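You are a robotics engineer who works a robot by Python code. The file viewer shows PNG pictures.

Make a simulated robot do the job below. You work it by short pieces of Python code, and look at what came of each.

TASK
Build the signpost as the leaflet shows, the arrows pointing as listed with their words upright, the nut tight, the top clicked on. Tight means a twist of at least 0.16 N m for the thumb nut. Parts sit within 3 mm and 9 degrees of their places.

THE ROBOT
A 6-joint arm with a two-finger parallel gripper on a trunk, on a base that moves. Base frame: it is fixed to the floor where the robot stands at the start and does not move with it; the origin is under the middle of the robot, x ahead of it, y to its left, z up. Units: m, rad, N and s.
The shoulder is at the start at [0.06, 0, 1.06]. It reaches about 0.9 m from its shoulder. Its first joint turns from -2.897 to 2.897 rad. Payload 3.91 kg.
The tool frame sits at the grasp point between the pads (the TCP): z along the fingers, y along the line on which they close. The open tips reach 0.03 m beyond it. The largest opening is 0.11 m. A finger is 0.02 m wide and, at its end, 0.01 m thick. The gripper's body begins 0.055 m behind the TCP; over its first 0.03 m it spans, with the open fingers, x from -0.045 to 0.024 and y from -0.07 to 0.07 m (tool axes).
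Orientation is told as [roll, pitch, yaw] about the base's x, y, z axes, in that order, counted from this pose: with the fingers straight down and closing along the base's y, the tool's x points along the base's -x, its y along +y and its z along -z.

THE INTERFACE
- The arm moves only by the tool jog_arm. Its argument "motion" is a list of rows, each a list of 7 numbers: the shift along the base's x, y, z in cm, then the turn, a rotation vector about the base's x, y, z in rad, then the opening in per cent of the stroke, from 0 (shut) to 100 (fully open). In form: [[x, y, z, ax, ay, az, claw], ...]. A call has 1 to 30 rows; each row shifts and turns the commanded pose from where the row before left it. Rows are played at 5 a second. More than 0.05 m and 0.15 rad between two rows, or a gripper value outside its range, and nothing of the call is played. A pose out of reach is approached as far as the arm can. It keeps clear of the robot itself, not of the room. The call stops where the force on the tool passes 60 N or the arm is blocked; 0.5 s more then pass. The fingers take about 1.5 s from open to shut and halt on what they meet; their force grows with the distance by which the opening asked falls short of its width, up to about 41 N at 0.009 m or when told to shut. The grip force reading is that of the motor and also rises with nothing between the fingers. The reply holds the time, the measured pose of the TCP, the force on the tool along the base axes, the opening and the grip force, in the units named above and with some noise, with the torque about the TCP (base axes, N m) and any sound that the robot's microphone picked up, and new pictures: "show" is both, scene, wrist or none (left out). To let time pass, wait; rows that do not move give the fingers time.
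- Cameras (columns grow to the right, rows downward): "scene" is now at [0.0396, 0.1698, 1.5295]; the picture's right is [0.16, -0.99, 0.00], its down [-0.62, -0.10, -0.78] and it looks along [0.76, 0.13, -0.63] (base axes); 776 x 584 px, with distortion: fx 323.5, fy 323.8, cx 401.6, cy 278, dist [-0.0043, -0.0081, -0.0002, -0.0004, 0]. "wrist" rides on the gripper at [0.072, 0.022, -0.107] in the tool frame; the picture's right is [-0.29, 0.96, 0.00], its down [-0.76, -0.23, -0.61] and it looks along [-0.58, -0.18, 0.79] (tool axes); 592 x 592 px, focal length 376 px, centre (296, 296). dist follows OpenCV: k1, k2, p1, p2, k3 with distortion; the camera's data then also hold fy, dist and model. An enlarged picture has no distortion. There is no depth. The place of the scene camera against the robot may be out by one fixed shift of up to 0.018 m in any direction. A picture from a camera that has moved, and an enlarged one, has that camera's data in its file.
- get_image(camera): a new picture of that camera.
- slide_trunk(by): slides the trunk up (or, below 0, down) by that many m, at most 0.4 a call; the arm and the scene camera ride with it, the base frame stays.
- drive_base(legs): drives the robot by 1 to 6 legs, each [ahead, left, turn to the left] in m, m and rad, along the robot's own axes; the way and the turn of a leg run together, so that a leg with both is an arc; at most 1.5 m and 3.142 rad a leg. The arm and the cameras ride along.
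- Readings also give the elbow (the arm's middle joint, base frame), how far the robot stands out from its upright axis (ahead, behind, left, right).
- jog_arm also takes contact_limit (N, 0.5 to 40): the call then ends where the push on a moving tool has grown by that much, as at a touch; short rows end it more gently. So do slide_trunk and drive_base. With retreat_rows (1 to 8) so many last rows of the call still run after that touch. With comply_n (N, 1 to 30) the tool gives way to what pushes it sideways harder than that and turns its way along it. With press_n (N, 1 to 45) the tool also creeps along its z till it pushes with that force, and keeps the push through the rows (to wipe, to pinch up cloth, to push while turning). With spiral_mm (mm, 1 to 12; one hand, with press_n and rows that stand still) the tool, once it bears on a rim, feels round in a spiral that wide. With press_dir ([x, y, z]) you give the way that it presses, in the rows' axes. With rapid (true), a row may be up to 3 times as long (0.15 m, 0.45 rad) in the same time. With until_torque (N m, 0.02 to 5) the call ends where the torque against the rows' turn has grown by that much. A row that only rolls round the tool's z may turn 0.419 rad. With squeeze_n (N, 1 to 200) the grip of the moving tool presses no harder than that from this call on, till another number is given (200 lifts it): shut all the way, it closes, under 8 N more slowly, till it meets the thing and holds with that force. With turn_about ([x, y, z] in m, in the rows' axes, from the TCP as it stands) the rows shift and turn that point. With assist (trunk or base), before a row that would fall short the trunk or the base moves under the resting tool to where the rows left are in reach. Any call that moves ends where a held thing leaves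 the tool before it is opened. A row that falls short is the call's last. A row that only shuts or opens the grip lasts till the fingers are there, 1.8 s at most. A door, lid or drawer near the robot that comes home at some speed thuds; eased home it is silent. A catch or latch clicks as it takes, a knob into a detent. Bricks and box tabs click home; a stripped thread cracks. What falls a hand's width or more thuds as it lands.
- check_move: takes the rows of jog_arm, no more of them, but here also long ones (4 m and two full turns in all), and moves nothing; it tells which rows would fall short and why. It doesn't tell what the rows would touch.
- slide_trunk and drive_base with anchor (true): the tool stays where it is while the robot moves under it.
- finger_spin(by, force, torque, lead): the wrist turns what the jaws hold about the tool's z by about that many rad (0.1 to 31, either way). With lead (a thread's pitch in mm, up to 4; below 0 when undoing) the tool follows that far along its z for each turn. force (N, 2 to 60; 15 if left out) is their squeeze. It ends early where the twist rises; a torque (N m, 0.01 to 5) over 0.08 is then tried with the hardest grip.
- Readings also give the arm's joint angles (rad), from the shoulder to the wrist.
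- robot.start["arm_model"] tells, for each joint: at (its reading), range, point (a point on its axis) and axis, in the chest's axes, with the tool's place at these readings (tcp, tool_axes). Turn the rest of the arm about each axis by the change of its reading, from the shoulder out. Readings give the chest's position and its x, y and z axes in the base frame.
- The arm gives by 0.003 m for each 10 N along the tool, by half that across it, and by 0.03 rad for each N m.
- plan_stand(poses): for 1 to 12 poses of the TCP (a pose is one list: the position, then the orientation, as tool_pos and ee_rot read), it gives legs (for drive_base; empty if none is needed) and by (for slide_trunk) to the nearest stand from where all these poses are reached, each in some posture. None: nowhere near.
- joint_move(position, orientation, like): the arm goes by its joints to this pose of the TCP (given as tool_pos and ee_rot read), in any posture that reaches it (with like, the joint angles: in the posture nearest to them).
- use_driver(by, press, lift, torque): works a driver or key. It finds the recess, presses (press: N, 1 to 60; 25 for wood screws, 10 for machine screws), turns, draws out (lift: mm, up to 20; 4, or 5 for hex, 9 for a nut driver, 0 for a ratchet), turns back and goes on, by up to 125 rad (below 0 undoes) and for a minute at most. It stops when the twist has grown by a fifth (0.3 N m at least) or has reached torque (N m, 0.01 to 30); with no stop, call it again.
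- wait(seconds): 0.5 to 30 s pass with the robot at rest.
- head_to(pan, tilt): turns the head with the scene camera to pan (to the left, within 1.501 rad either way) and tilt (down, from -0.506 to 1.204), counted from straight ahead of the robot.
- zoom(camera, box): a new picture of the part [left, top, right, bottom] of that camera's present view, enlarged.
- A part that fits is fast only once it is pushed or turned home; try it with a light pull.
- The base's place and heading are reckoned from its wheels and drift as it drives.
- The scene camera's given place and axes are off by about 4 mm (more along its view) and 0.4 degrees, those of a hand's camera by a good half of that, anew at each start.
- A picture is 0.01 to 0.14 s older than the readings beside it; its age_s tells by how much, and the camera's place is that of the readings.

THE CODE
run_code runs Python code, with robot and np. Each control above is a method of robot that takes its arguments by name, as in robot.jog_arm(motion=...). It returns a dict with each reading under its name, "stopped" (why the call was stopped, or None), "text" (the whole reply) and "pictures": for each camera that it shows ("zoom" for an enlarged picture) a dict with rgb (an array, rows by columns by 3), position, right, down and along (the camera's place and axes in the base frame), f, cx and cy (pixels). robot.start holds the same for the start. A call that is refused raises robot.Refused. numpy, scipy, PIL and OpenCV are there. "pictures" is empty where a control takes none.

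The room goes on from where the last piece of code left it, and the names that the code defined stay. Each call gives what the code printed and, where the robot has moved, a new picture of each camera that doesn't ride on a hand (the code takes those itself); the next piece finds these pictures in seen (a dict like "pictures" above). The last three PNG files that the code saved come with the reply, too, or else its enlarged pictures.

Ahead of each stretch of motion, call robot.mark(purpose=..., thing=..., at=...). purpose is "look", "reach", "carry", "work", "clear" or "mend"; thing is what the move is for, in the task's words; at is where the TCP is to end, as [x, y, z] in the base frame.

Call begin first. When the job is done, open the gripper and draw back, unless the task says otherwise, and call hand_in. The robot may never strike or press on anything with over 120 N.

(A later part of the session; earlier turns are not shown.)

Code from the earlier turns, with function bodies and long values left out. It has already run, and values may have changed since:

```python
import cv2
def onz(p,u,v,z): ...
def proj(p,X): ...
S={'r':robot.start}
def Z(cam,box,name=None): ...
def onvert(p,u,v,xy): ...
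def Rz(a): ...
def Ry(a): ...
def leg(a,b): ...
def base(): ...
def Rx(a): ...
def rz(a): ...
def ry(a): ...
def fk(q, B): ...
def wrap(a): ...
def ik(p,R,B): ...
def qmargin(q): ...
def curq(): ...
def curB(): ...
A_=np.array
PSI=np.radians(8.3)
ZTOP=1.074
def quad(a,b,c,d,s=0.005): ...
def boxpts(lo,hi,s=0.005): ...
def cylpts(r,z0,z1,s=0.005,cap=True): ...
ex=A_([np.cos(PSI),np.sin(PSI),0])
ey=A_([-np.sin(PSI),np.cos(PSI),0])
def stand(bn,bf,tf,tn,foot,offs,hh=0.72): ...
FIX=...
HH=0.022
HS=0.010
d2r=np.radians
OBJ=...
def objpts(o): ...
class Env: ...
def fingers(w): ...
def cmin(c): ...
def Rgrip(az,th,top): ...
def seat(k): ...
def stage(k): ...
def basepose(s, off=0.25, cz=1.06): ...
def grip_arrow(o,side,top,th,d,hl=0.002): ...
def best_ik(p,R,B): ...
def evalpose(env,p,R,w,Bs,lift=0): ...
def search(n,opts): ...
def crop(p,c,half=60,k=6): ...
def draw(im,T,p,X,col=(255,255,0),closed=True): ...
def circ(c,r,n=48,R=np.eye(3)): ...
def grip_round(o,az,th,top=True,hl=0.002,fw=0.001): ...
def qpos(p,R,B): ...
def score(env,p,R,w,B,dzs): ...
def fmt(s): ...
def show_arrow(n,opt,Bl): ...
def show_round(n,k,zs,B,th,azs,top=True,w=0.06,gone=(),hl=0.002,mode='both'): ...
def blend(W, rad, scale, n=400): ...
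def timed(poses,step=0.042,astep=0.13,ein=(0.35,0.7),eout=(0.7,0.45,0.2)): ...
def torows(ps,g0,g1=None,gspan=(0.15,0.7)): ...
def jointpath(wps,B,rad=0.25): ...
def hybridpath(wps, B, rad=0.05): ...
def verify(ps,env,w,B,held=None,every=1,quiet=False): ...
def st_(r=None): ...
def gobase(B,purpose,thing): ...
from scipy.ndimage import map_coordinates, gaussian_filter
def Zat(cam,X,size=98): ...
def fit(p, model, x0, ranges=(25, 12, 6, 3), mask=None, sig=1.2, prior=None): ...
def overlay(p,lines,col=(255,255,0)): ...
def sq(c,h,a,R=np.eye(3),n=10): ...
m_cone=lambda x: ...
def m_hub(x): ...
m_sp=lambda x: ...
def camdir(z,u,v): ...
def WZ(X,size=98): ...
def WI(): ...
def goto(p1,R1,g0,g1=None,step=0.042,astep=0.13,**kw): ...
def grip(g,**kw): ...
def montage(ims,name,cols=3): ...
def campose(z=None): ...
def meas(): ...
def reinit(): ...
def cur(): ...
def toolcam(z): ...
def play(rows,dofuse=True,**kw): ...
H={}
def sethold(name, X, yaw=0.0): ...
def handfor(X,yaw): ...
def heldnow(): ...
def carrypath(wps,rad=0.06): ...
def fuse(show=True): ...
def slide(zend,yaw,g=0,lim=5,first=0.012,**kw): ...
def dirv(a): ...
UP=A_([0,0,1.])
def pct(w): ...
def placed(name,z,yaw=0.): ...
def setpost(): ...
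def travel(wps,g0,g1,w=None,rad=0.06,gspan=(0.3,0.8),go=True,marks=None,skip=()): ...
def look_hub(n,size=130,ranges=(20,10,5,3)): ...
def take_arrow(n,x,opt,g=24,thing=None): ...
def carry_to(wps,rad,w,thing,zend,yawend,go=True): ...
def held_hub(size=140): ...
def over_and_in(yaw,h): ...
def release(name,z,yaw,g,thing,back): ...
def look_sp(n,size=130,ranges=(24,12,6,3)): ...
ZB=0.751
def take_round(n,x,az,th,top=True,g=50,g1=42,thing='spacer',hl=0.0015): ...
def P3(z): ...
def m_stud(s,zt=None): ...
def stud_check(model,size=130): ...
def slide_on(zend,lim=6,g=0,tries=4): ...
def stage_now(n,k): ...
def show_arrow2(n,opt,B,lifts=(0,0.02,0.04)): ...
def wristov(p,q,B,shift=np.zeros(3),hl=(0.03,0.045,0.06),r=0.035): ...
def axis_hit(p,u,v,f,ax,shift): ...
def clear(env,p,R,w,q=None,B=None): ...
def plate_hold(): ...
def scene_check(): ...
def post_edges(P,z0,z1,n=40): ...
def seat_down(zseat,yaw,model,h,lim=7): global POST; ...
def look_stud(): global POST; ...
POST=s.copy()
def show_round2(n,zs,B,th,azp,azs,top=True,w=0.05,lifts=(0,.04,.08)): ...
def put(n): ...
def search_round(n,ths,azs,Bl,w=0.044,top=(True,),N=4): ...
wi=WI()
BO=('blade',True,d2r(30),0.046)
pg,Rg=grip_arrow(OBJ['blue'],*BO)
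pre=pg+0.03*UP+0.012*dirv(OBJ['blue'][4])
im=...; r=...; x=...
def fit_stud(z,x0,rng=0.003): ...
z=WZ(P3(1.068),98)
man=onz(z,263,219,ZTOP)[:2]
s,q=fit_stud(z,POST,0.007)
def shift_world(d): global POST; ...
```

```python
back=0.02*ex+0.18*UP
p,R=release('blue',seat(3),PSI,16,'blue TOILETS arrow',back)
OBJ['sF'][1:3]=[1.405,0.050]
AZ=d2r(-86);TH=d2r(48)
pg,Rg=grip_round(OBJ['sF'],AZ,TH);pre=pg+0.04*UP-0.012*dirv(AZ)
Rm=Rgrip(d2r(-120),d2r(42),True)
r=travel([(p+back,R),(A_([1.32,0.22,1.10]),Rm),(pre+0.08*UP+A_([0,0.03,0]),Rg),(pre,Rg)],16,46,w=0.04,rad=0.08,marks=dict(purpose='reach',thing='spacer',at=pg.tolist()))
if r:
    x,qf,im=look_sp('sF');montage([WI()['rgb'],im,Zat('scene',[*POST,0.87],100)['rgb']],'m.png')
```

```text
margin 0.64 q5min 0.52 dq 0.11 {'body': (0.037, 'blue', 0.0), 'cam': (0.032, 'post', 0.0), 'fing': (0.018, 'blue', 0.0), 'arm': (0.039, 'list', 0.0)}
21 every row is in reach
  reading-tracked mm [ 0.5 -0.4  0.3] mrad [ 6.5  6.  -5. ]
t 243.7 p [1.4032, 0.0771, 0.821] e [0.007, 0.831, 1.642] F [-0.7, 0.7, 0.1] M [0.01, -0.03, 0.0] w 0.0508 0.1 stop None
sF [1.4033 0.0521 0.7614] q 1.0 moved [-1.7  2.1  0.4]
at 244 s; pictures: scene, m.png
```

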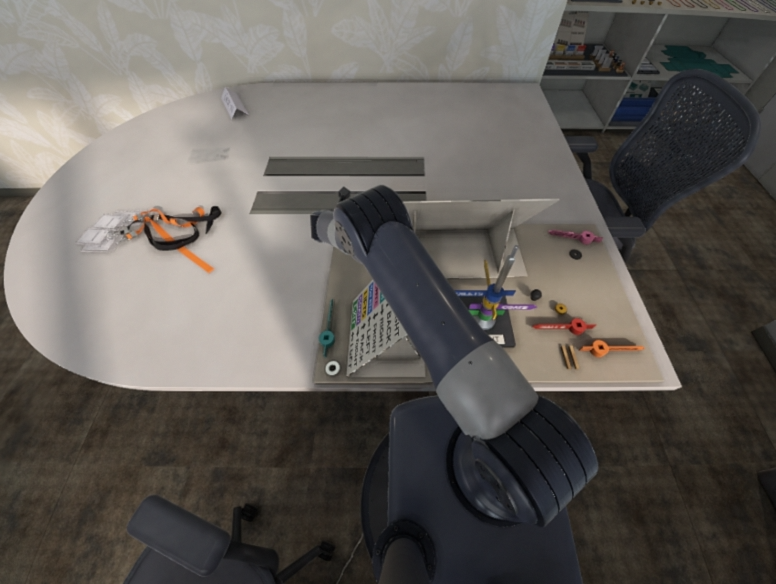

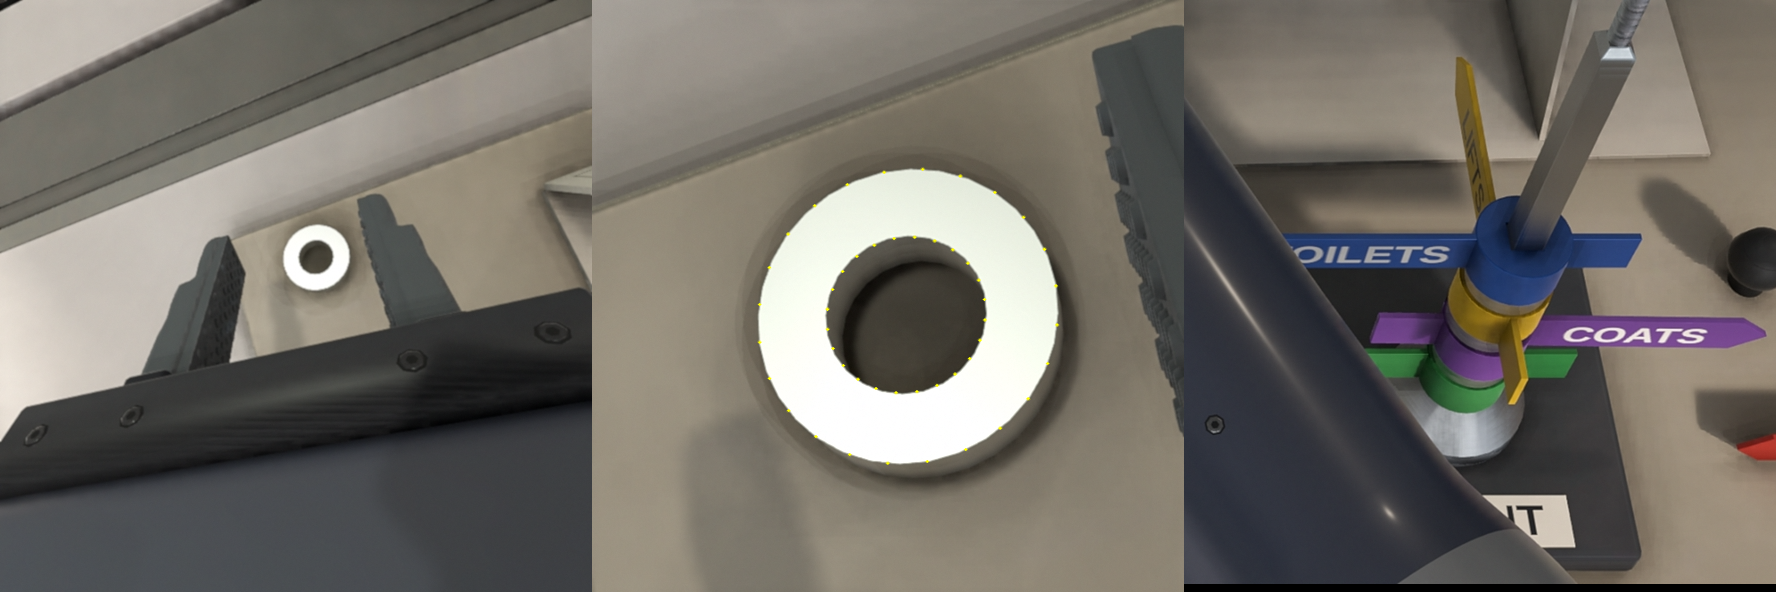

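```python
show_round2('sF',seat(3)+HH,curB(),48,[],[-150,-140,-130])
qf=take_round('sF',x,AZ,TH,g=46,g1=40)
YS=d2r(-138)
if qf and qf>0.6:
    X0,y0=heldnow()
    r=carry_to([(X0+A_([0,0.01,0.05]),y0),(X0+A_([-0.03,0.11,0.33]),y0-0.25),(P3(ZTOP+0.03)+0.10*ex-0.03*ey,YS+0.1),(P3(ZTOP+0.025),YS),(P3(ZTOP+0.006),YS)],[0.03,0.08,0.08,0.02],0.034,'spacer',seat(3)+HH,YS)
    if r: montage(seat_down(seat(3)+HH,YS,m_sp,HS),'m.png')
```

```text
sF 48 place -150 m0.57 q5 0.89 c0.030 cam:post [-73, 51, -30]
sF 48 place -140 m0.48 q5 0.81 c0.029 cam:post [-86, 46, -26]
sF 48 place -130 m0.39 q5 0.73 c0.029 cam:post [-101, 43, -21]
  reading-tracked mm [-1.2 -1.3  0.9] mrad [ 2.9  3.3 -0.3]
t 245.7 p [1.4008, 0.0652, 0.7809] e [0.003, 0.834, 1.643] F [0.0, 0.1, -1.1] M [0.01, 0.01, 0.01] w 0.0444 0.1 stop None
t 246.5 p [1.4005, 0.0655, 0.7805] e [-0.003, 0.839, 1.64] F [-0.2, -0.3, 0.8] M [0.01, 0.04, 0.02] w 0.0323 41.0 stop None
sF [1.403  0.0511 0.7615] q 0.9270833333333334 moved [-0.3 -1.   0.1]
[-0.0113 -0.      0.0309]
margin 0.53 q5min 0.52 dq 0.11 {'body': (0.034, 'board', 0.0), 'cam': (0.06, '-', 0.0), 'fing': (0.015, 'post', 0.95), 'arm': (0.038, 'list', 0.0), 'held': (0.006, 'post', 0.95)}
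21 every row is in reach
  reading-tracked mm [-0.4  1.4  1.9] mrad [-4.8  2.6  8.3]
t 251.2 p [0.9862, 0.3317, 1.1113] e [0.0, 0.84, 0.741] F [0.2, 0.9, -0.1] M [0.01, -0.01, 0.0] w 0.0323 41.0 stop None
  reading-tracked mm [-0.5 -0.4 -1.2] mrad [-4.   1.6 -2.6]
t 253.0 p [0.9864, 0.3297, 1.0916] e [0.001, 0.838, 0.73] F [-0.7, 0.5, -0.4] M [0.02, -0.03, 0.0] w 0.0323 40.5 stop None
part [0.9756 0.3195 1.0735] 0.6145833333333334 stud [0.9764 0.3192] 1.279364933252624 stud-part mm [ 0.77 -0.3 ]
post [0.9764 0.3193]
STOPPED stopped in row 5: the force on the tool changed by as much as was asked; the commanded pose now lies on the row's line, as far along as the tool got
t 260.0 p [0.9874, 0.327, 0.9444] e [0.002, 0.836, 0.732] F [0.3, 0.5, 1.9] M [-0.04, 0.01, 0.01] w 0.0323 41.0 stop stopped in row 5: the force on the tool changed by as much as was asked; the commanded pose now lies on the row's line, as far along as the tool got
held (array([0.9758, 0.3175, 0.915 ]), np.float64(-2.41092576607461))
seat 0.916
at 260 s; pictures: scene, m.png
```

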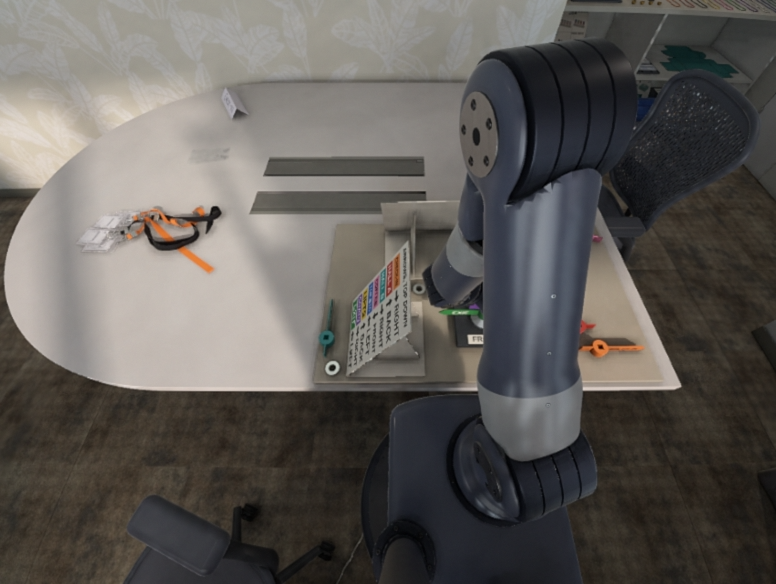

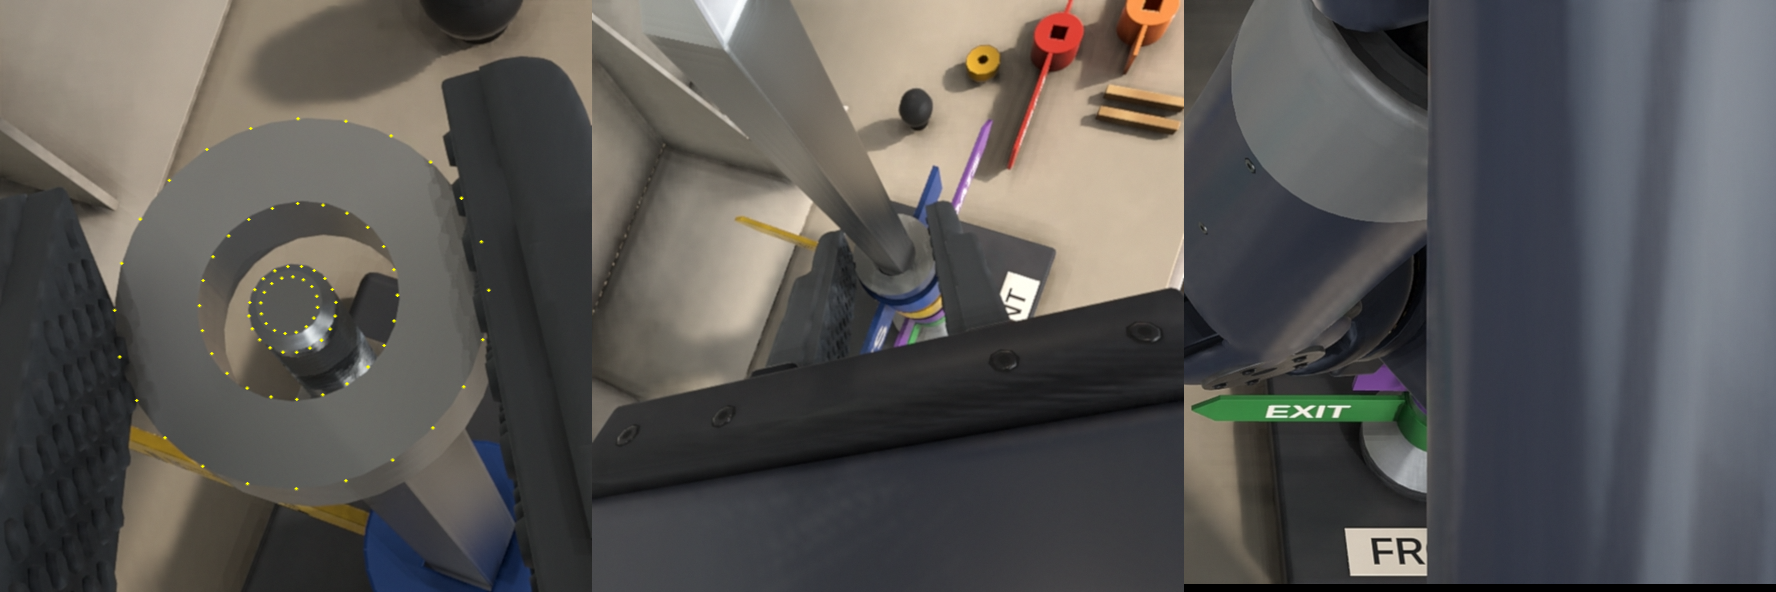

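```python
dv=dirv(YS);back=-0.04*dv+0.2*UP
p,R=release('sF',seat(3)+HH,0,44,'spacer',back)
r=travel([(p-0.035*dv+0.05*UP,R),(p+back,Rgrip(d2r(-150),d2r(38),True))],44,30,w=0.048,rad=0.04,gspan=(0.6,1.0))
if r:
    r=gobase(basepose(-0.34,0.23),'reach','pink COFFEE arrow');S['scene']=r['pictures']['scene'];reinit();st_()
    for o in [('blade',True,20,.068),('blade',True,24,.058)]: show_arrow2('pink',o,curB(),lifts=(0,.03,.08))
    wi=WI();im=overlay(wi,[circ(A_(OBJ['pink'][1:4])+HH*UP,0.019),circ(A_(OBJ['washer'][1:4]),0.019)])
    montage([im,Zat('scene',[*POST,0.88],100)['rgb'],Zat('scene',A_(OBJ['pink'][1:4]),100)['rgb']],'m.png')
```

```text
margin 0.45 q5min 0.80 dq 0.18 {'body': (0.03, 'post', 0.0), 'cam': (0.028, 'post', 0.0), 'fing': (0.004, 'blue', 0.0), 'arm': (0.046, 'list', 0.0)}
8 every row is in reach
  reading-tracked mm [-0.6  2.  -0.8] mrad [ 2.1 -8.4 -0.3]
t 262.5 p [1.0159, 0.3561, 1.1431] e [-0.004, 0.656, 0.521] F [-0.9, -0.7, 1.1] M [-0.01, 0.0, 0.0] w 0.0332 0.1 stop None
None [0.5809, 0.6757, -1.424] [0.5817, 0.6726, 1.0994]
t 265.1 p [0.6246, 0.299, 1.1445] e [-0.005, 0.657, 0.522] F [-0.2, -0.1, -0.3] M [0.03, 0.01, 0.02] w 0.0332 0.0 stop None
pink ('blade', True, 20, 0.068) | pick m0.18 q5 1.41 c0.035 arm:leaflet [-19, 81, -65] f 0.034 washer | place m0.88 q5 0.65 c0.031 cam:post [-29, 37, -98]
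pink ('blade', True, 24, 0.058) | pick m0.14 q5 1.46 c0.030 arm:leaflet [-22, 84, -65] f 0.031 washer | place m0.87 q5 0.63 c0.033 cam:post [-37, 36, -91]
at 265 s; pictures: scene, m.png
```

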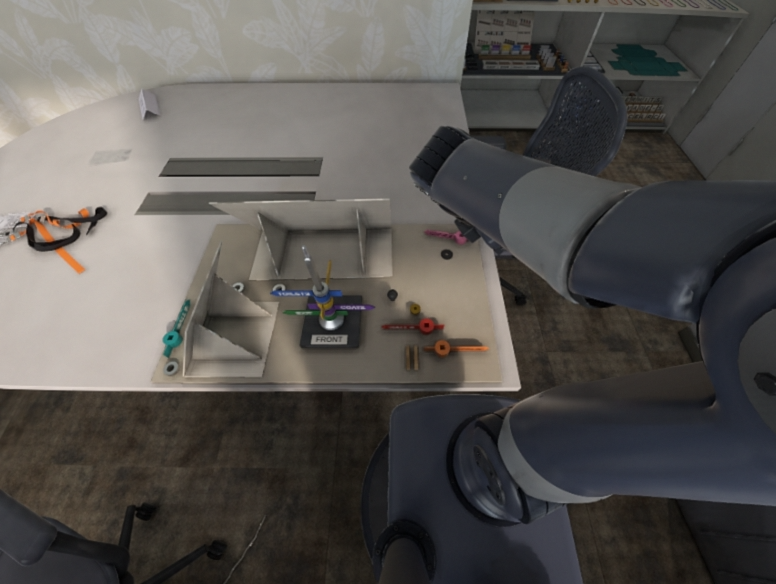

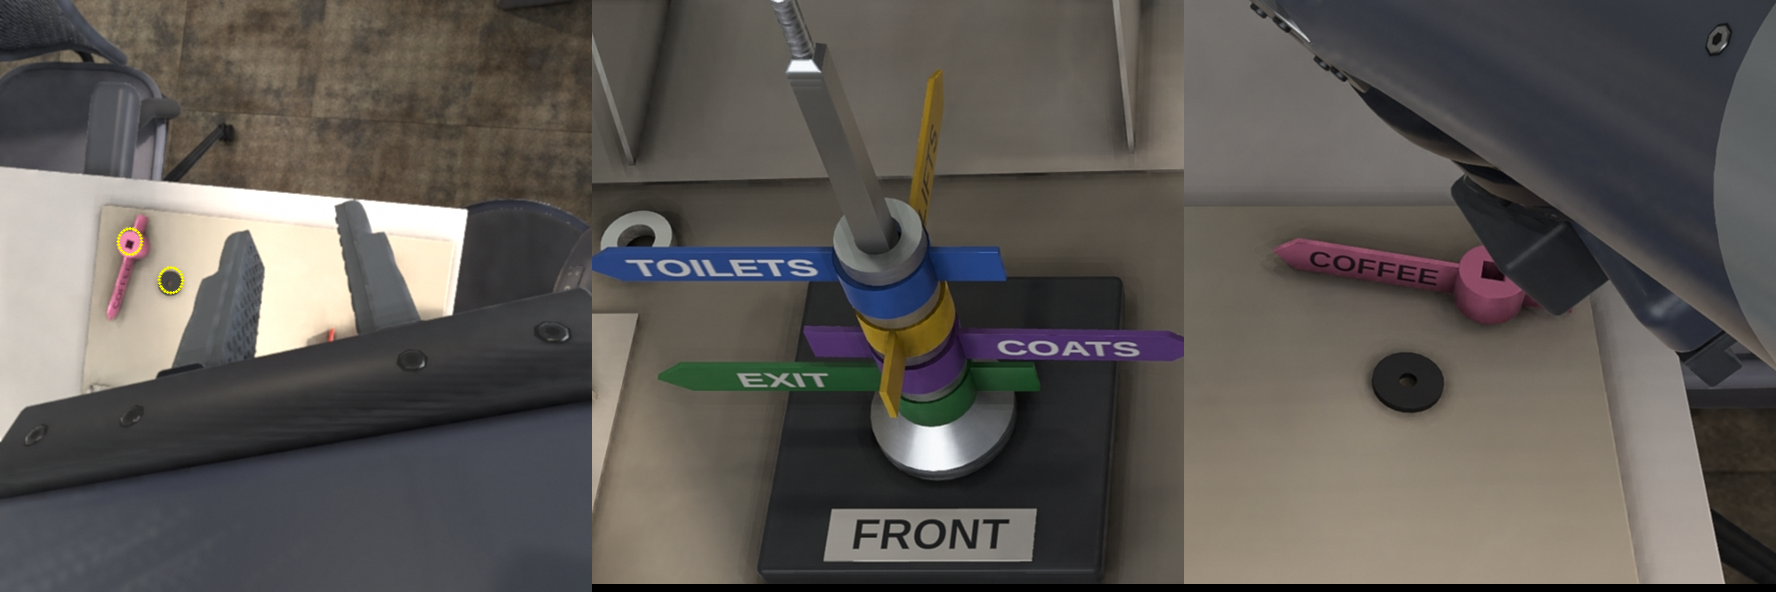

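```python
shift_world(A_([0.003,0.0005]))
KO=('blade',True,d2r(25),0.054)
pg,Rg=grip_arrow(OBJ['pink'],*KO);pre=pg+0.03*UP+0.004*dirv(OBJ['pink'][4])
r=travel([(pre+A_([-0.02,0.05,0.10]),Rg),(pre,Rg)],30,24,w=0.033,rad=0.08,marks=dict(purpose='reach',thing='pink COFFEE arrow',at=pg.tolist()))
if r:
    x,qf,im2=look_hub('pink',ranges=(36,18,8,4,3));montage([WI()['rgb'],im2],'m.png')
```

```text
margin 0.18 q5min 1.15 dq 0.17 {'body': (0.06, '-', 0.0), 'cam': (0.06, '-', 0.0), 'fing': (0.019, 'pink', 0.94), 'arm': (0.03, 'leaflet', 0.94)}
15 every row is in reach
  reading-tracked mm [ 2.1 -1.4 -0.2] mrad [ 0.5  3.3 -2.4]
t 269.1 p [0.7264, -0.029, 0.8149] e [0.0, 0.44, -0.049] F [-0.1, 0.7, -0.4] M [0.0, -0.01, -0.03] w 0.0267 0.1 stop None
pink [ 0.6542 -0.0203  0.7739 -0.0603] -3.456854371651386 q 0.9659090909090909 moved [0.5 4.6 0.9]
at 269 s; pictures: scene, m.png
```

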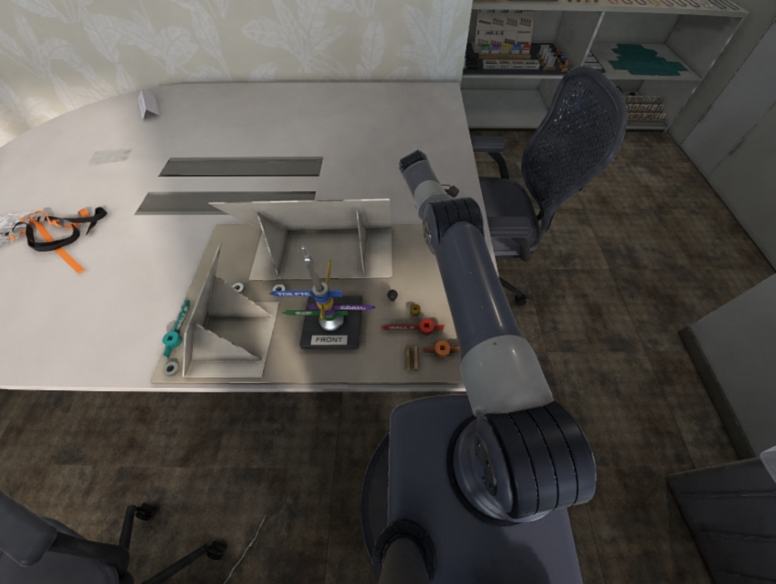

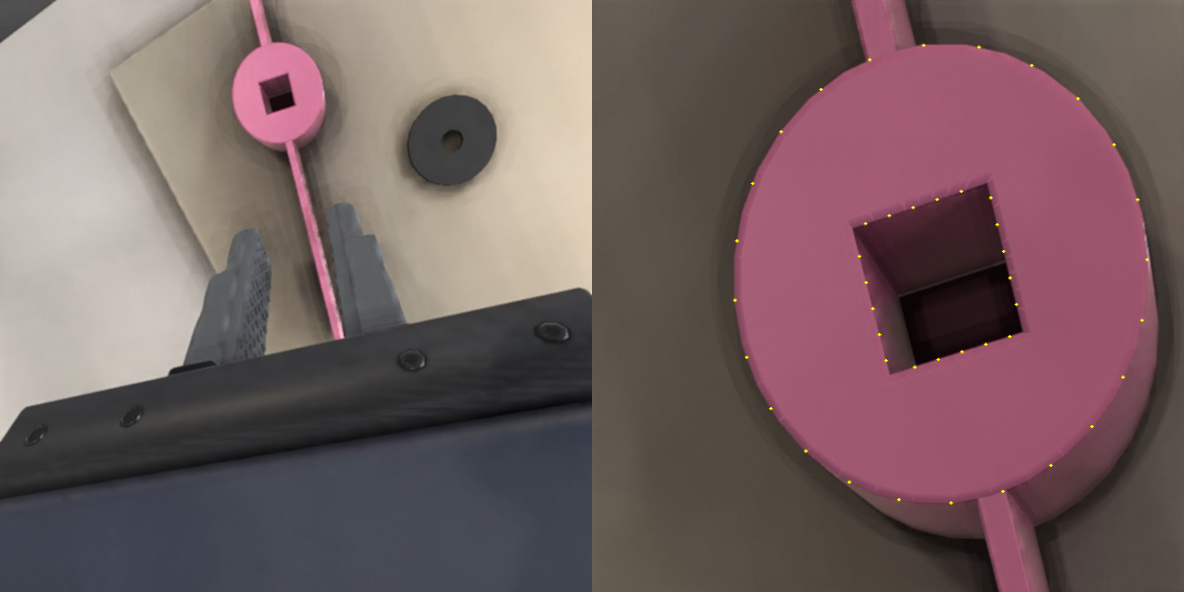

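```python
YK=PSI+np.pi/2
wi=WI();OBJ['washer'][1:3]=onz(wi,452,139,ZB+0.004)[:2];print(OBJ['washer'])
def look_stud():
    z=WZ(P3(1.068),98);s,q=fit_stud(z,POST,0.007);print('stud',s,q,'moved',((s-POST)*1000).round(1));return s,q,overlay(z,m_stud(s))
if take_arrow('pink',x,KO,thing='pink COFFEE arrow'):
    fuse();x,qf,im=look_hub('pink',140);sethold('pink',x[:3]-HH*UP,x[3]);print(H['c'])
    X0,y0=heldnow()
    if qf>0.6:
        r=carry_to([(X0+0.035*UP,y0),(A_([0.66,0.08,0.90]),y0+0.4),(P3(ZTOP+0.018)-0.14*ex-0.02*ey,YK-0.25),(P3(ZTOP+0.012)-0.036*ex+0.008*ey,YK)],[0.03,0.09,0.08],0.003,'pink COFFEE arrow',seat(4),YK)
        if r:
            x,qf,zh=held_hub();s,q,im=look_stud()
            montage([WI()['rgb'],overlay(zh,m_hub(x)),im],'m.png')
```

```text
['washer', np.float64(0.692781641676165), np.float64(0.04694208110309729), 0.751, 0]
  reading-tracked mm [ 0.2  0.6 -1.7] mrad [-1.8 -4.2  3.8]
t 270.8 p [0.7203, -0.0237, 0.7838] e [-0.002, 0.432, -0.057] F [0.8, 0.0, 0.6] M [0.0, 0.02, -0.02] w 0.0186 0.1 stop None
t 271.4 p [0.7207, -0.0237, 0.784] e [-0.002, 0.434, -0.058] F [0.3, -0.7, 0.1] M [0.01, 0.0, -0.02] w 0.0018 41.0 stop None
  reading-tracked mm [ 0.5  0.4 -0.9] mrad [ 0.4  1.7 -0.2]
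pink [ 0.6539 -0.0203  0.7737 -0.0566] -3.2437389078175936 q 0.9431818181818182 moved [-0.4  0.  -0.3]
[ 0.0472 -0.      0.0581]
margin 0.18 q5min 0.93 dq 0.29 {'body': (0.022, 'leaflet', 0.35), 'cam': (0.06, '-', 0.0), 'fing': (0.041, 'washer', 0.0), 'arm': (0.027, 'leaflet', 0.25), 'held': (0.019, 'post', 0.95)}
19 every row is in reach
  reading-tracked mm [-0.2  1.5 -0.8] mrad [-2.1 -1.4 -6. ]
t 275.9 p [0.932, 0.3913, 1.1182] e [-0.004, 0.437, 1.707] F [0.4, -0.5, -0.3] M [0.03, -0.02, 0.0] w 0.0015 41.4 stop None
held hub moved mm [-0.2 -0.   0. ] deg -0.11 q 0.9772727272727273
stud [0.9797 0.3217] 0.9685553430178115 moved [0.3 1.9]
at 276 s; pictures: scene, m.png
```

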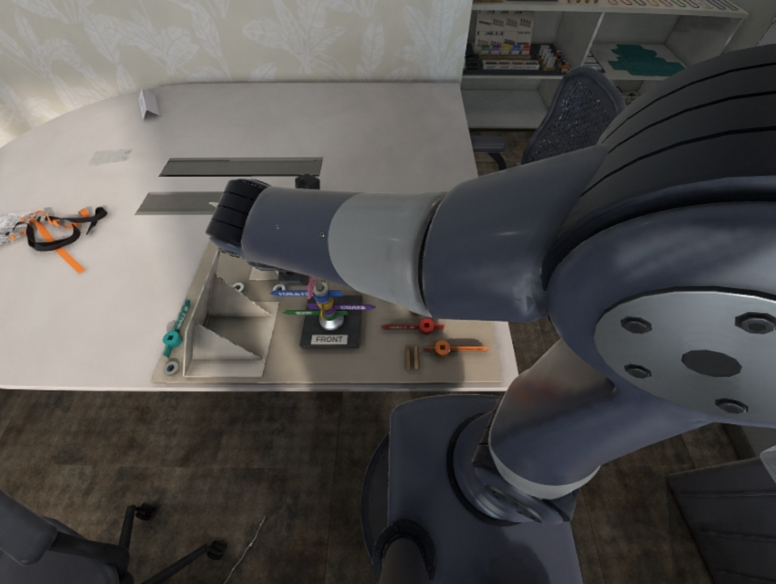

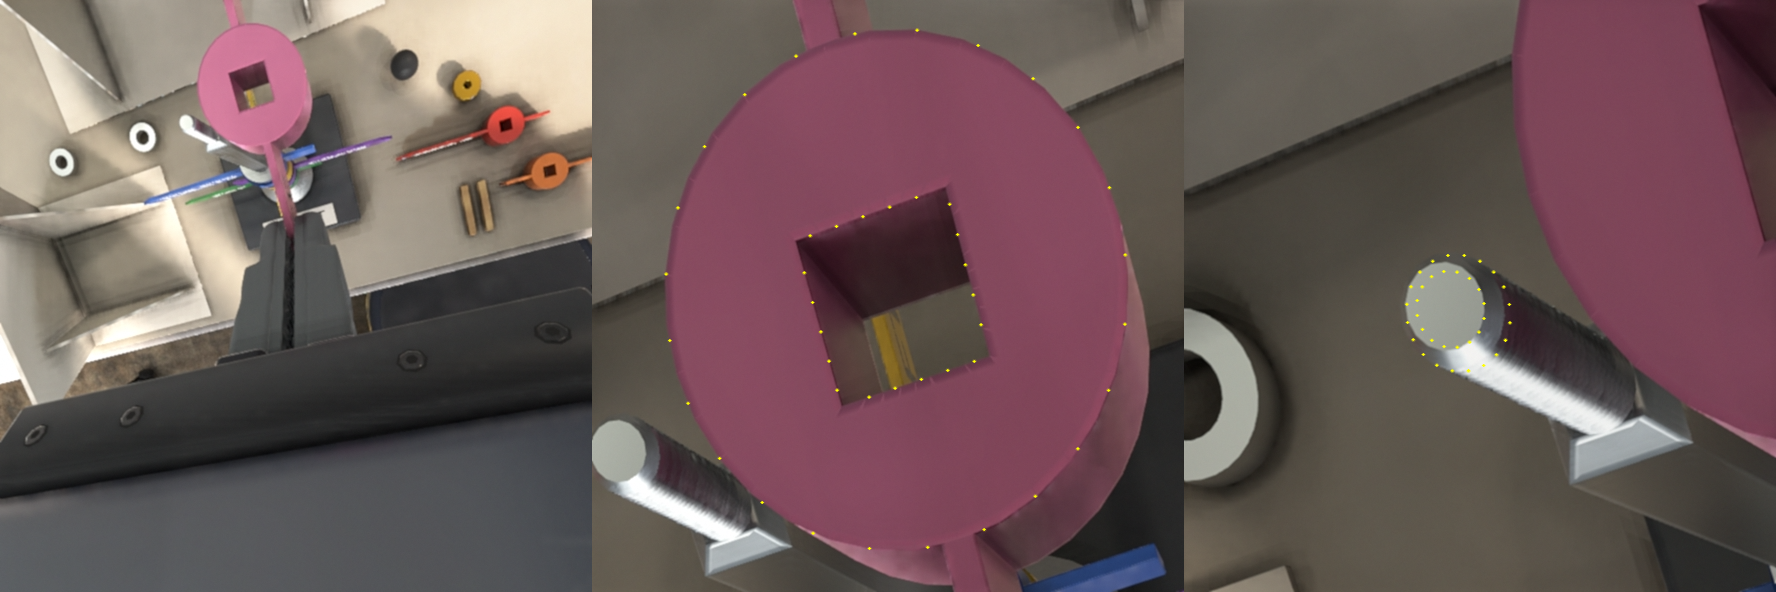

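```python
def m_stud(s,zt=None):
    zt=ZTOP if zt is None else zt
    return [circ([s[0],s[1],zt],0.0029,32),circ([s[0],s[1],zt-0.0011],0.0039,40)]
z=WZ(P3(1.068),98);man=onz(z,261,305,ZTOP)[:2];print(man,fit_stud(z,man,0.002))
shift_world(man-POST)
montage(seat_down(seat(4),YK,m_hub,HH),'m.png')
```

```text
[0.98   0.3213] (array([0.98  , 0.3214]), np.float64(1.3402575291291474))
  reading-tracked mm [ 0.3  0.1 -0.3] mrad [0.6 0.5 2.1]
t 278.4 p [0.9697, 0.3871, 1.0852] e [-0.003, 0.434, 1.716] F [-0.8, -0.1, 0.2] M [-0.01, -0.01, -0.01] w 0.0015 41.3 stop None
part [0.9801 0.3213 1.0738 1.7147] 0.9772727272727273 stud [0.979  0.3226] 1.8453094855126515 stud-part mm [-1.08  1.36]
post [0.9791 0.3227]
  reading-tracked mm [1.  0.6 1.8] mrad [-3.6 -0.3 -0.8]
t 284.3 p [0.9692, 0.3897, 0.9577] e [-0.002, 0.436, 1.716] F [-0.4, 0.5, 4.5] M [-0.16, 0.0, 0.0] w 0.0015 41.3 stop None
held (array([0.9793, 0.3228, 0.9236]), np.float64(1.7170470444311428))
seat 0.926
at 284 s; pictures: scene, m.png
```

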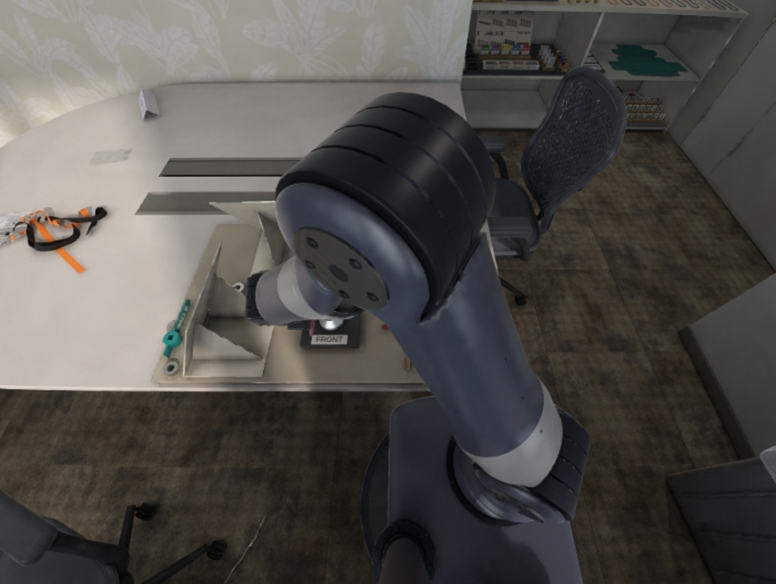

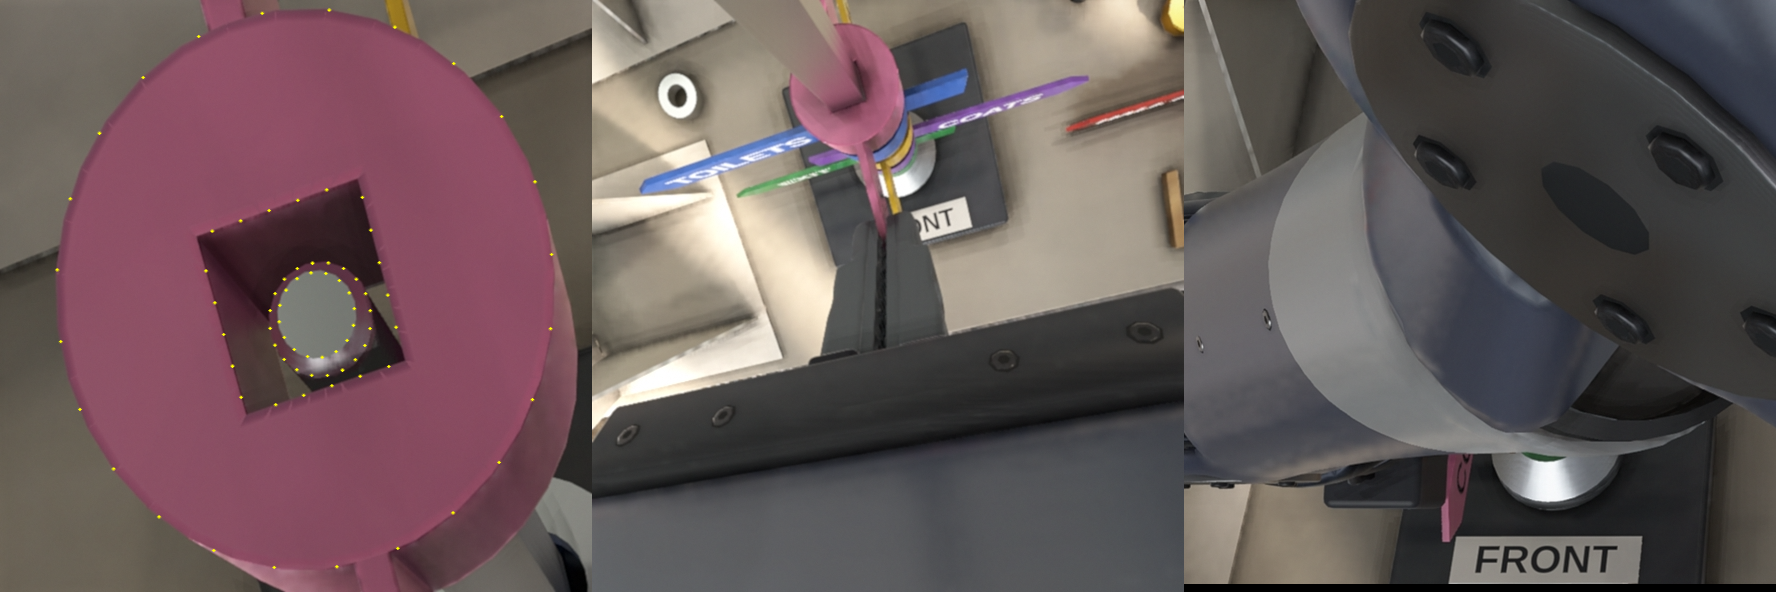

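```python
back=0.02*ey+0.17*UP
p,R=release('pink',seat(4),YK,16,'pink COFFEE arrow',back)
r=travel([(p+0.015*ey+0.05*UP,R),(p+back,Rgrip(d2r(-105),d2r(30),True))],16,40,w=0.02,rad=0.04,gspan=(0.4,1.0))
if r:
    r=gobase(basepose(0.06,0.23),'reach','spacer');S['scene']=r['pictures']['scene'];reinit();st_()
    shift_world(A_([-0.003,-0.0015]))
    wi=WI();im=overlay(wi,[circ(A_(OBJ[n][1:4])+HS*UP,0.017) for n in('sE','sD','sG')]+[circ(A_(OBJ['teal'][1:4])+HH*UP,0.019),np.linspace(FIX['list'][0],FIX['list'][1],2)])
    for th in (38,42): show_round2('sE',seat(4)+HH,curB(),th,[145,155,165,175],[170,-172,-150],w=0.044,lifts=(0,0.02,0.04))
    montage([im],'m.png')
```

```text
margin 0.74 q5min 0.62 dq 0.16 {'body': (0.043, 'pink', 0.0), 'cam': (0.031, 'post', 0.0), 'fing': (0.008, 'pink', 0.0), 'arm': (0.06, '-', 0.12)}
7 every row is in reach
  reading-tracked mm [-1.1  0.7 -0.4] mrad [ 5.9 -2.3  3.5]
t 287.3 p [0.9656, 0.4105, 1.1261] e [-0.002, 0.517, 1.311] F [0.0, 0.0, -0.5] M [-0.03, -0.01, -0.01] w 0.0444 0.0 stop None
None [0.9802, 0.7313, -1.423] [0.9796, 0.7304, 1.0986]
t 289.9 p [1.3621, 0.4674, 1.1271] e [-0.003, 0.516, 1.313] F [0.1, 0.0, -0.5] M [-0.01, 0.01, 0.0] w 0.0444 0.0 stop None
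sE 38 pick 145 m0.32 q5 1.66 c0.037 body:list [-10, 95, -13] f0.020 list
sE 38 pick 155 m0.37 q5 1.60 c0.029 body:list [-14, 92, -20] f0.016 list
sE 38 pick 165 m0.45 q5 1.53 c0.023 body:list [-19, 88, -25] f0.013 list
sE 38 pick 175 m0.53 q5 1.44 c0.016 body:list [-24, 83, -30] f0.008 list
sE 38 place 170 m0.50 q5 1.17 c0.017 body:post [-36, 67, -40]
sE 38 place -172 m0.67 q5 1.00 c0.019 body:post [-45, 58, -46]
sE 38 place -150 m0.57 q5 0.78 c0.017 body:post [-60, 45, -52]
sE 42 pick 145 m0.21 q5 1.78 c0.022 arm:list [-11, 102, -14] f0.020 list
sE 42 pick 155 m0.27 q5 1.71 c0.029 arm:list [-16, 98, -20] f0.017 list
sE 42 pick 165 m0.35 q5 1.63 c0.027 body:list [-20, 93, -26] f0.013 list
sE 42 pick 175 m0.45 q5 1.53 c0.020 body:list [-25, 88, -30] f0.009 list
sE 42 place 170 m0.46 q5 1.22 c0.023 body:post [-38, 70, -37]
sE 42 place -172 m0.64 q5 1.05 c0.025 body:post [-48, 60, -42]
sE 42 place -150 m0.56 q5 0.83 c0.023 body:post [-64, 48, -45]
at 290 s; pictures: scene, m.png
```

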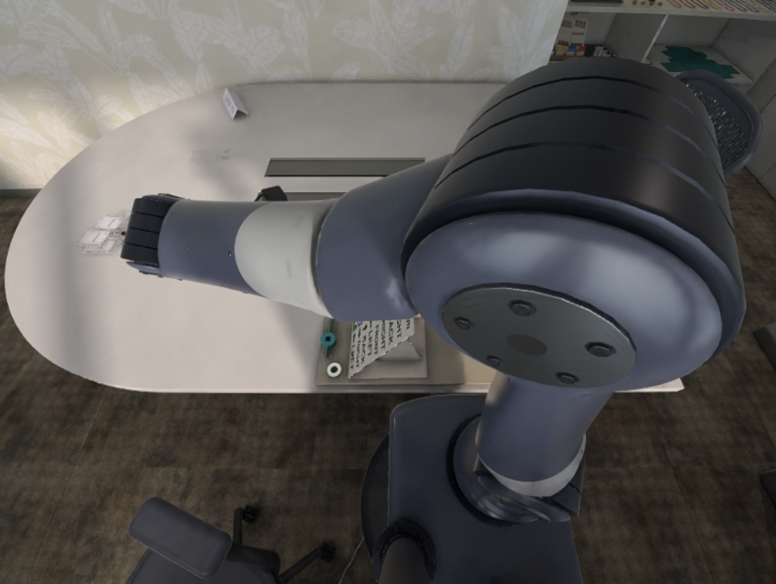

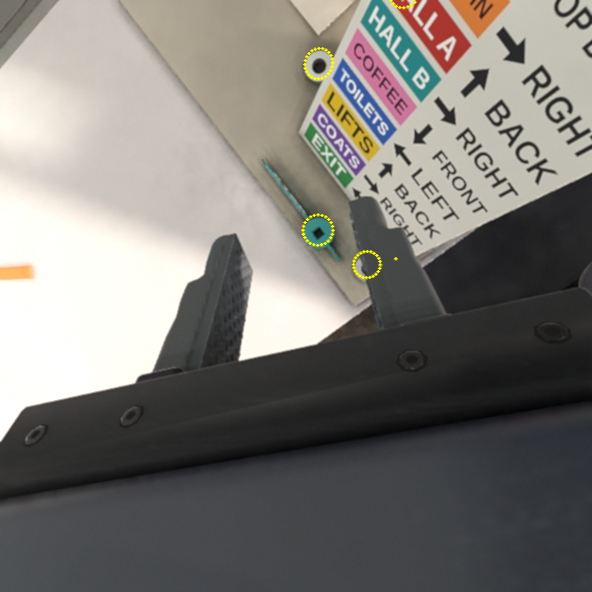

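```python
X=onz(wi,319,65,ZB+HS);z=WZ(X,98);xx,q=fit(z,lambda a:m_sp([a[0],a[1],ZB+HS]),X[:2],ranges=(10,5,3));print('sE',xx,q,OBJ['sE']);OBJ['sE'][1:3]=list(xx)
X=onz(wi,318,232,ZB+HH);z=WZ(X,98);xx,q=fit(z,lambda a:m_hub([a[0],a[1],ZB+HH,a[2]]),[X[0],X[1],d2r(-82)],ranges=(10,5,3));print('teal',xx,np.degrees(xx[2]),q,OBJ['teal']);OBJ['teal'][1:]=[xx[0],xx[1],ZB,xx[2]]
print('list bottom far corner',onz(wi,299,132,0.752))
AZ=d2r(153);TH=d2r(40)
pg,Rg=grip_round(OBJ['sE'],AZ,TH);pre=pg+0.032*UP-0.022*dirv(AZ)
r=travel([(A_([1.38,0.27,1.0]),Rgrip(d2r(175),d2r(36),True)),(pre+0.04*UP-0.045*dirv(AZ),Rg),(pre,Rg)],40,42,w=0.046,rad=0.07,marks=dict(purpose='reach',thing='spacer',at=pg.tolist()))
if r:
    x,qf,im=look_sp('sE');montage([WI()['rgb'],im,Zat('scene',[*POST,0.9],100)['rgb']],'m.png')
    print(clear(Env(OBJ,skip=('sE',)),*grip_round(['spacer',x[0],x[1],x[2]-HS,0],AZ,TH),0.046))
```

```text
sE [1.2768 0.2621] 0.875 ['spacer', np.float64(1.2759971204470755), np.float64(0.25879212264118795), 0.751, 0]
teal [ 1.3741  0.4375 -1.4182] -81.25504962858008 0.9431818181818182 ['arrow', np.float64(1.3727211717348122), np.float64(0.43333385700923965), 0.751, np.float64(-1.4311699866353502)]
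list bottom far corner [1.335  0.3127 0.752 ]
margin 0.04 q5min 1.27 dq 0.12 {'body': (0.06, '-', 0.0), 'cam': (0.06, '-', 0.0), 'fing': (0.017, 'list', 0.95), 'arm': (0.024, 'list', 0.8)}
19 every row is in reach
NOT PLAYED
at 290 s; pictures: scene, 485_zoom.png, 486_zoom.png
```

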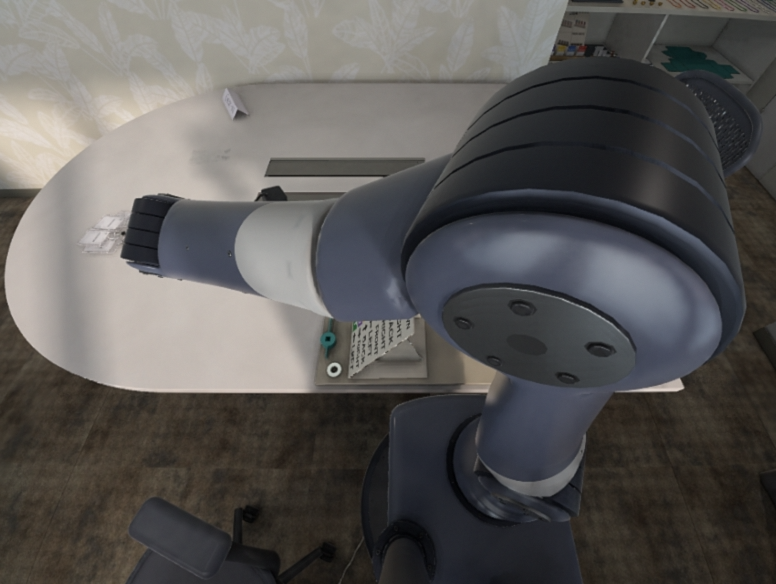

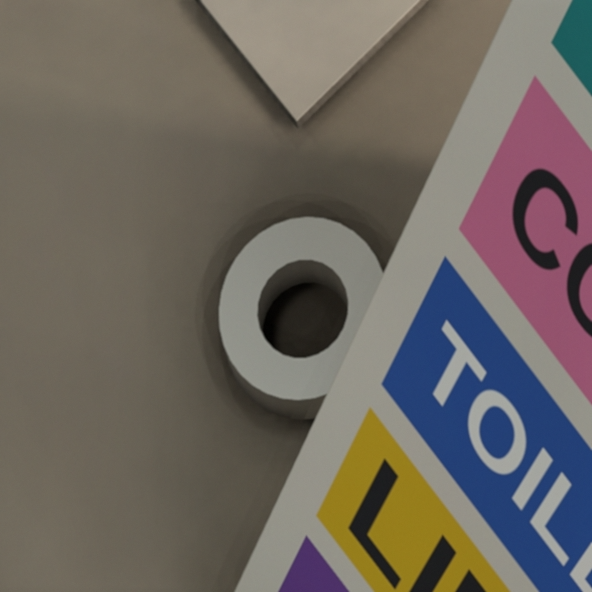

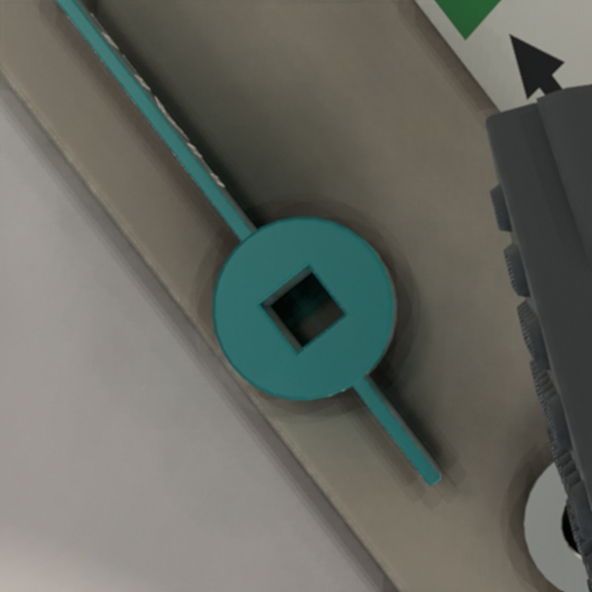

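```python
keep={n:list(OBJ[n]) for n in('sE','teal')};shift_world(A_([0.0,0.003]));OBJ.update(keep)
AZ=d2r(156);TH=d2r(39)
pg,Rg=grip_round(OBJ['sE'],AZ,TH);pre=pg+0.032*UP-0.018*dirv(AZ)
r=travel([(A_([1.36,0.28,0.98]),Rgrip(d2r(185),d2r(35),True)),(pre+0.05*UP-0.03*dirv(AZ),Rgrip(d2r(163),d2r(38),True)),(pre,Rg)],40,42,w=0.046,rad=0.07,marks=dict(purpose='reach',thing='spacer',at=pg.tolist()))
if r:
    x,qf,im=look_sp('sE');montage([WI()['rgb'],im,Zat('scene',[*POST,0.9],100)['rgb']],'m.png')
    print(clear(Env(OBJ,skip=('sE',)),*grip_round(['spacer',x[0],x[1],x[2]-HS,0],AZ,TH),0.046))
```

```text
margin 0.25 q5min 1.27 dq 0.10 {'body': (0.06, '-', 0.0), 'cam': (0.06, '-', 0.0), 'fing': (0.017, 'list', 0.94), 'arm': (0.047, 'list', 0.94)}
17 every row is in reach
  reading-tracked mm [ 1.5  0.3 -1.1] mrad [-1.5  2.1 -1.4]
t 294.2 p [1.3038, 0.2526, 0.8137] e [-0.003, 0.682, -0.421] F [-0.2, 0.6, 0.0] M [0.0, 0.01, -0.03] w 0.0451 0.0 stop None
sE [1.2742 0.2619 0.7623] q 1.0 moved [-2.5 -0.2  1.3]
{'body': (0.02895751334892337, 'list'), 'cam': (0.0443564475629951, 'list'), 'fing': (0.015273874665175846, 'list'), 'arm': (0.06, '-')}
at 294 s; pictures: scene, m.png
```

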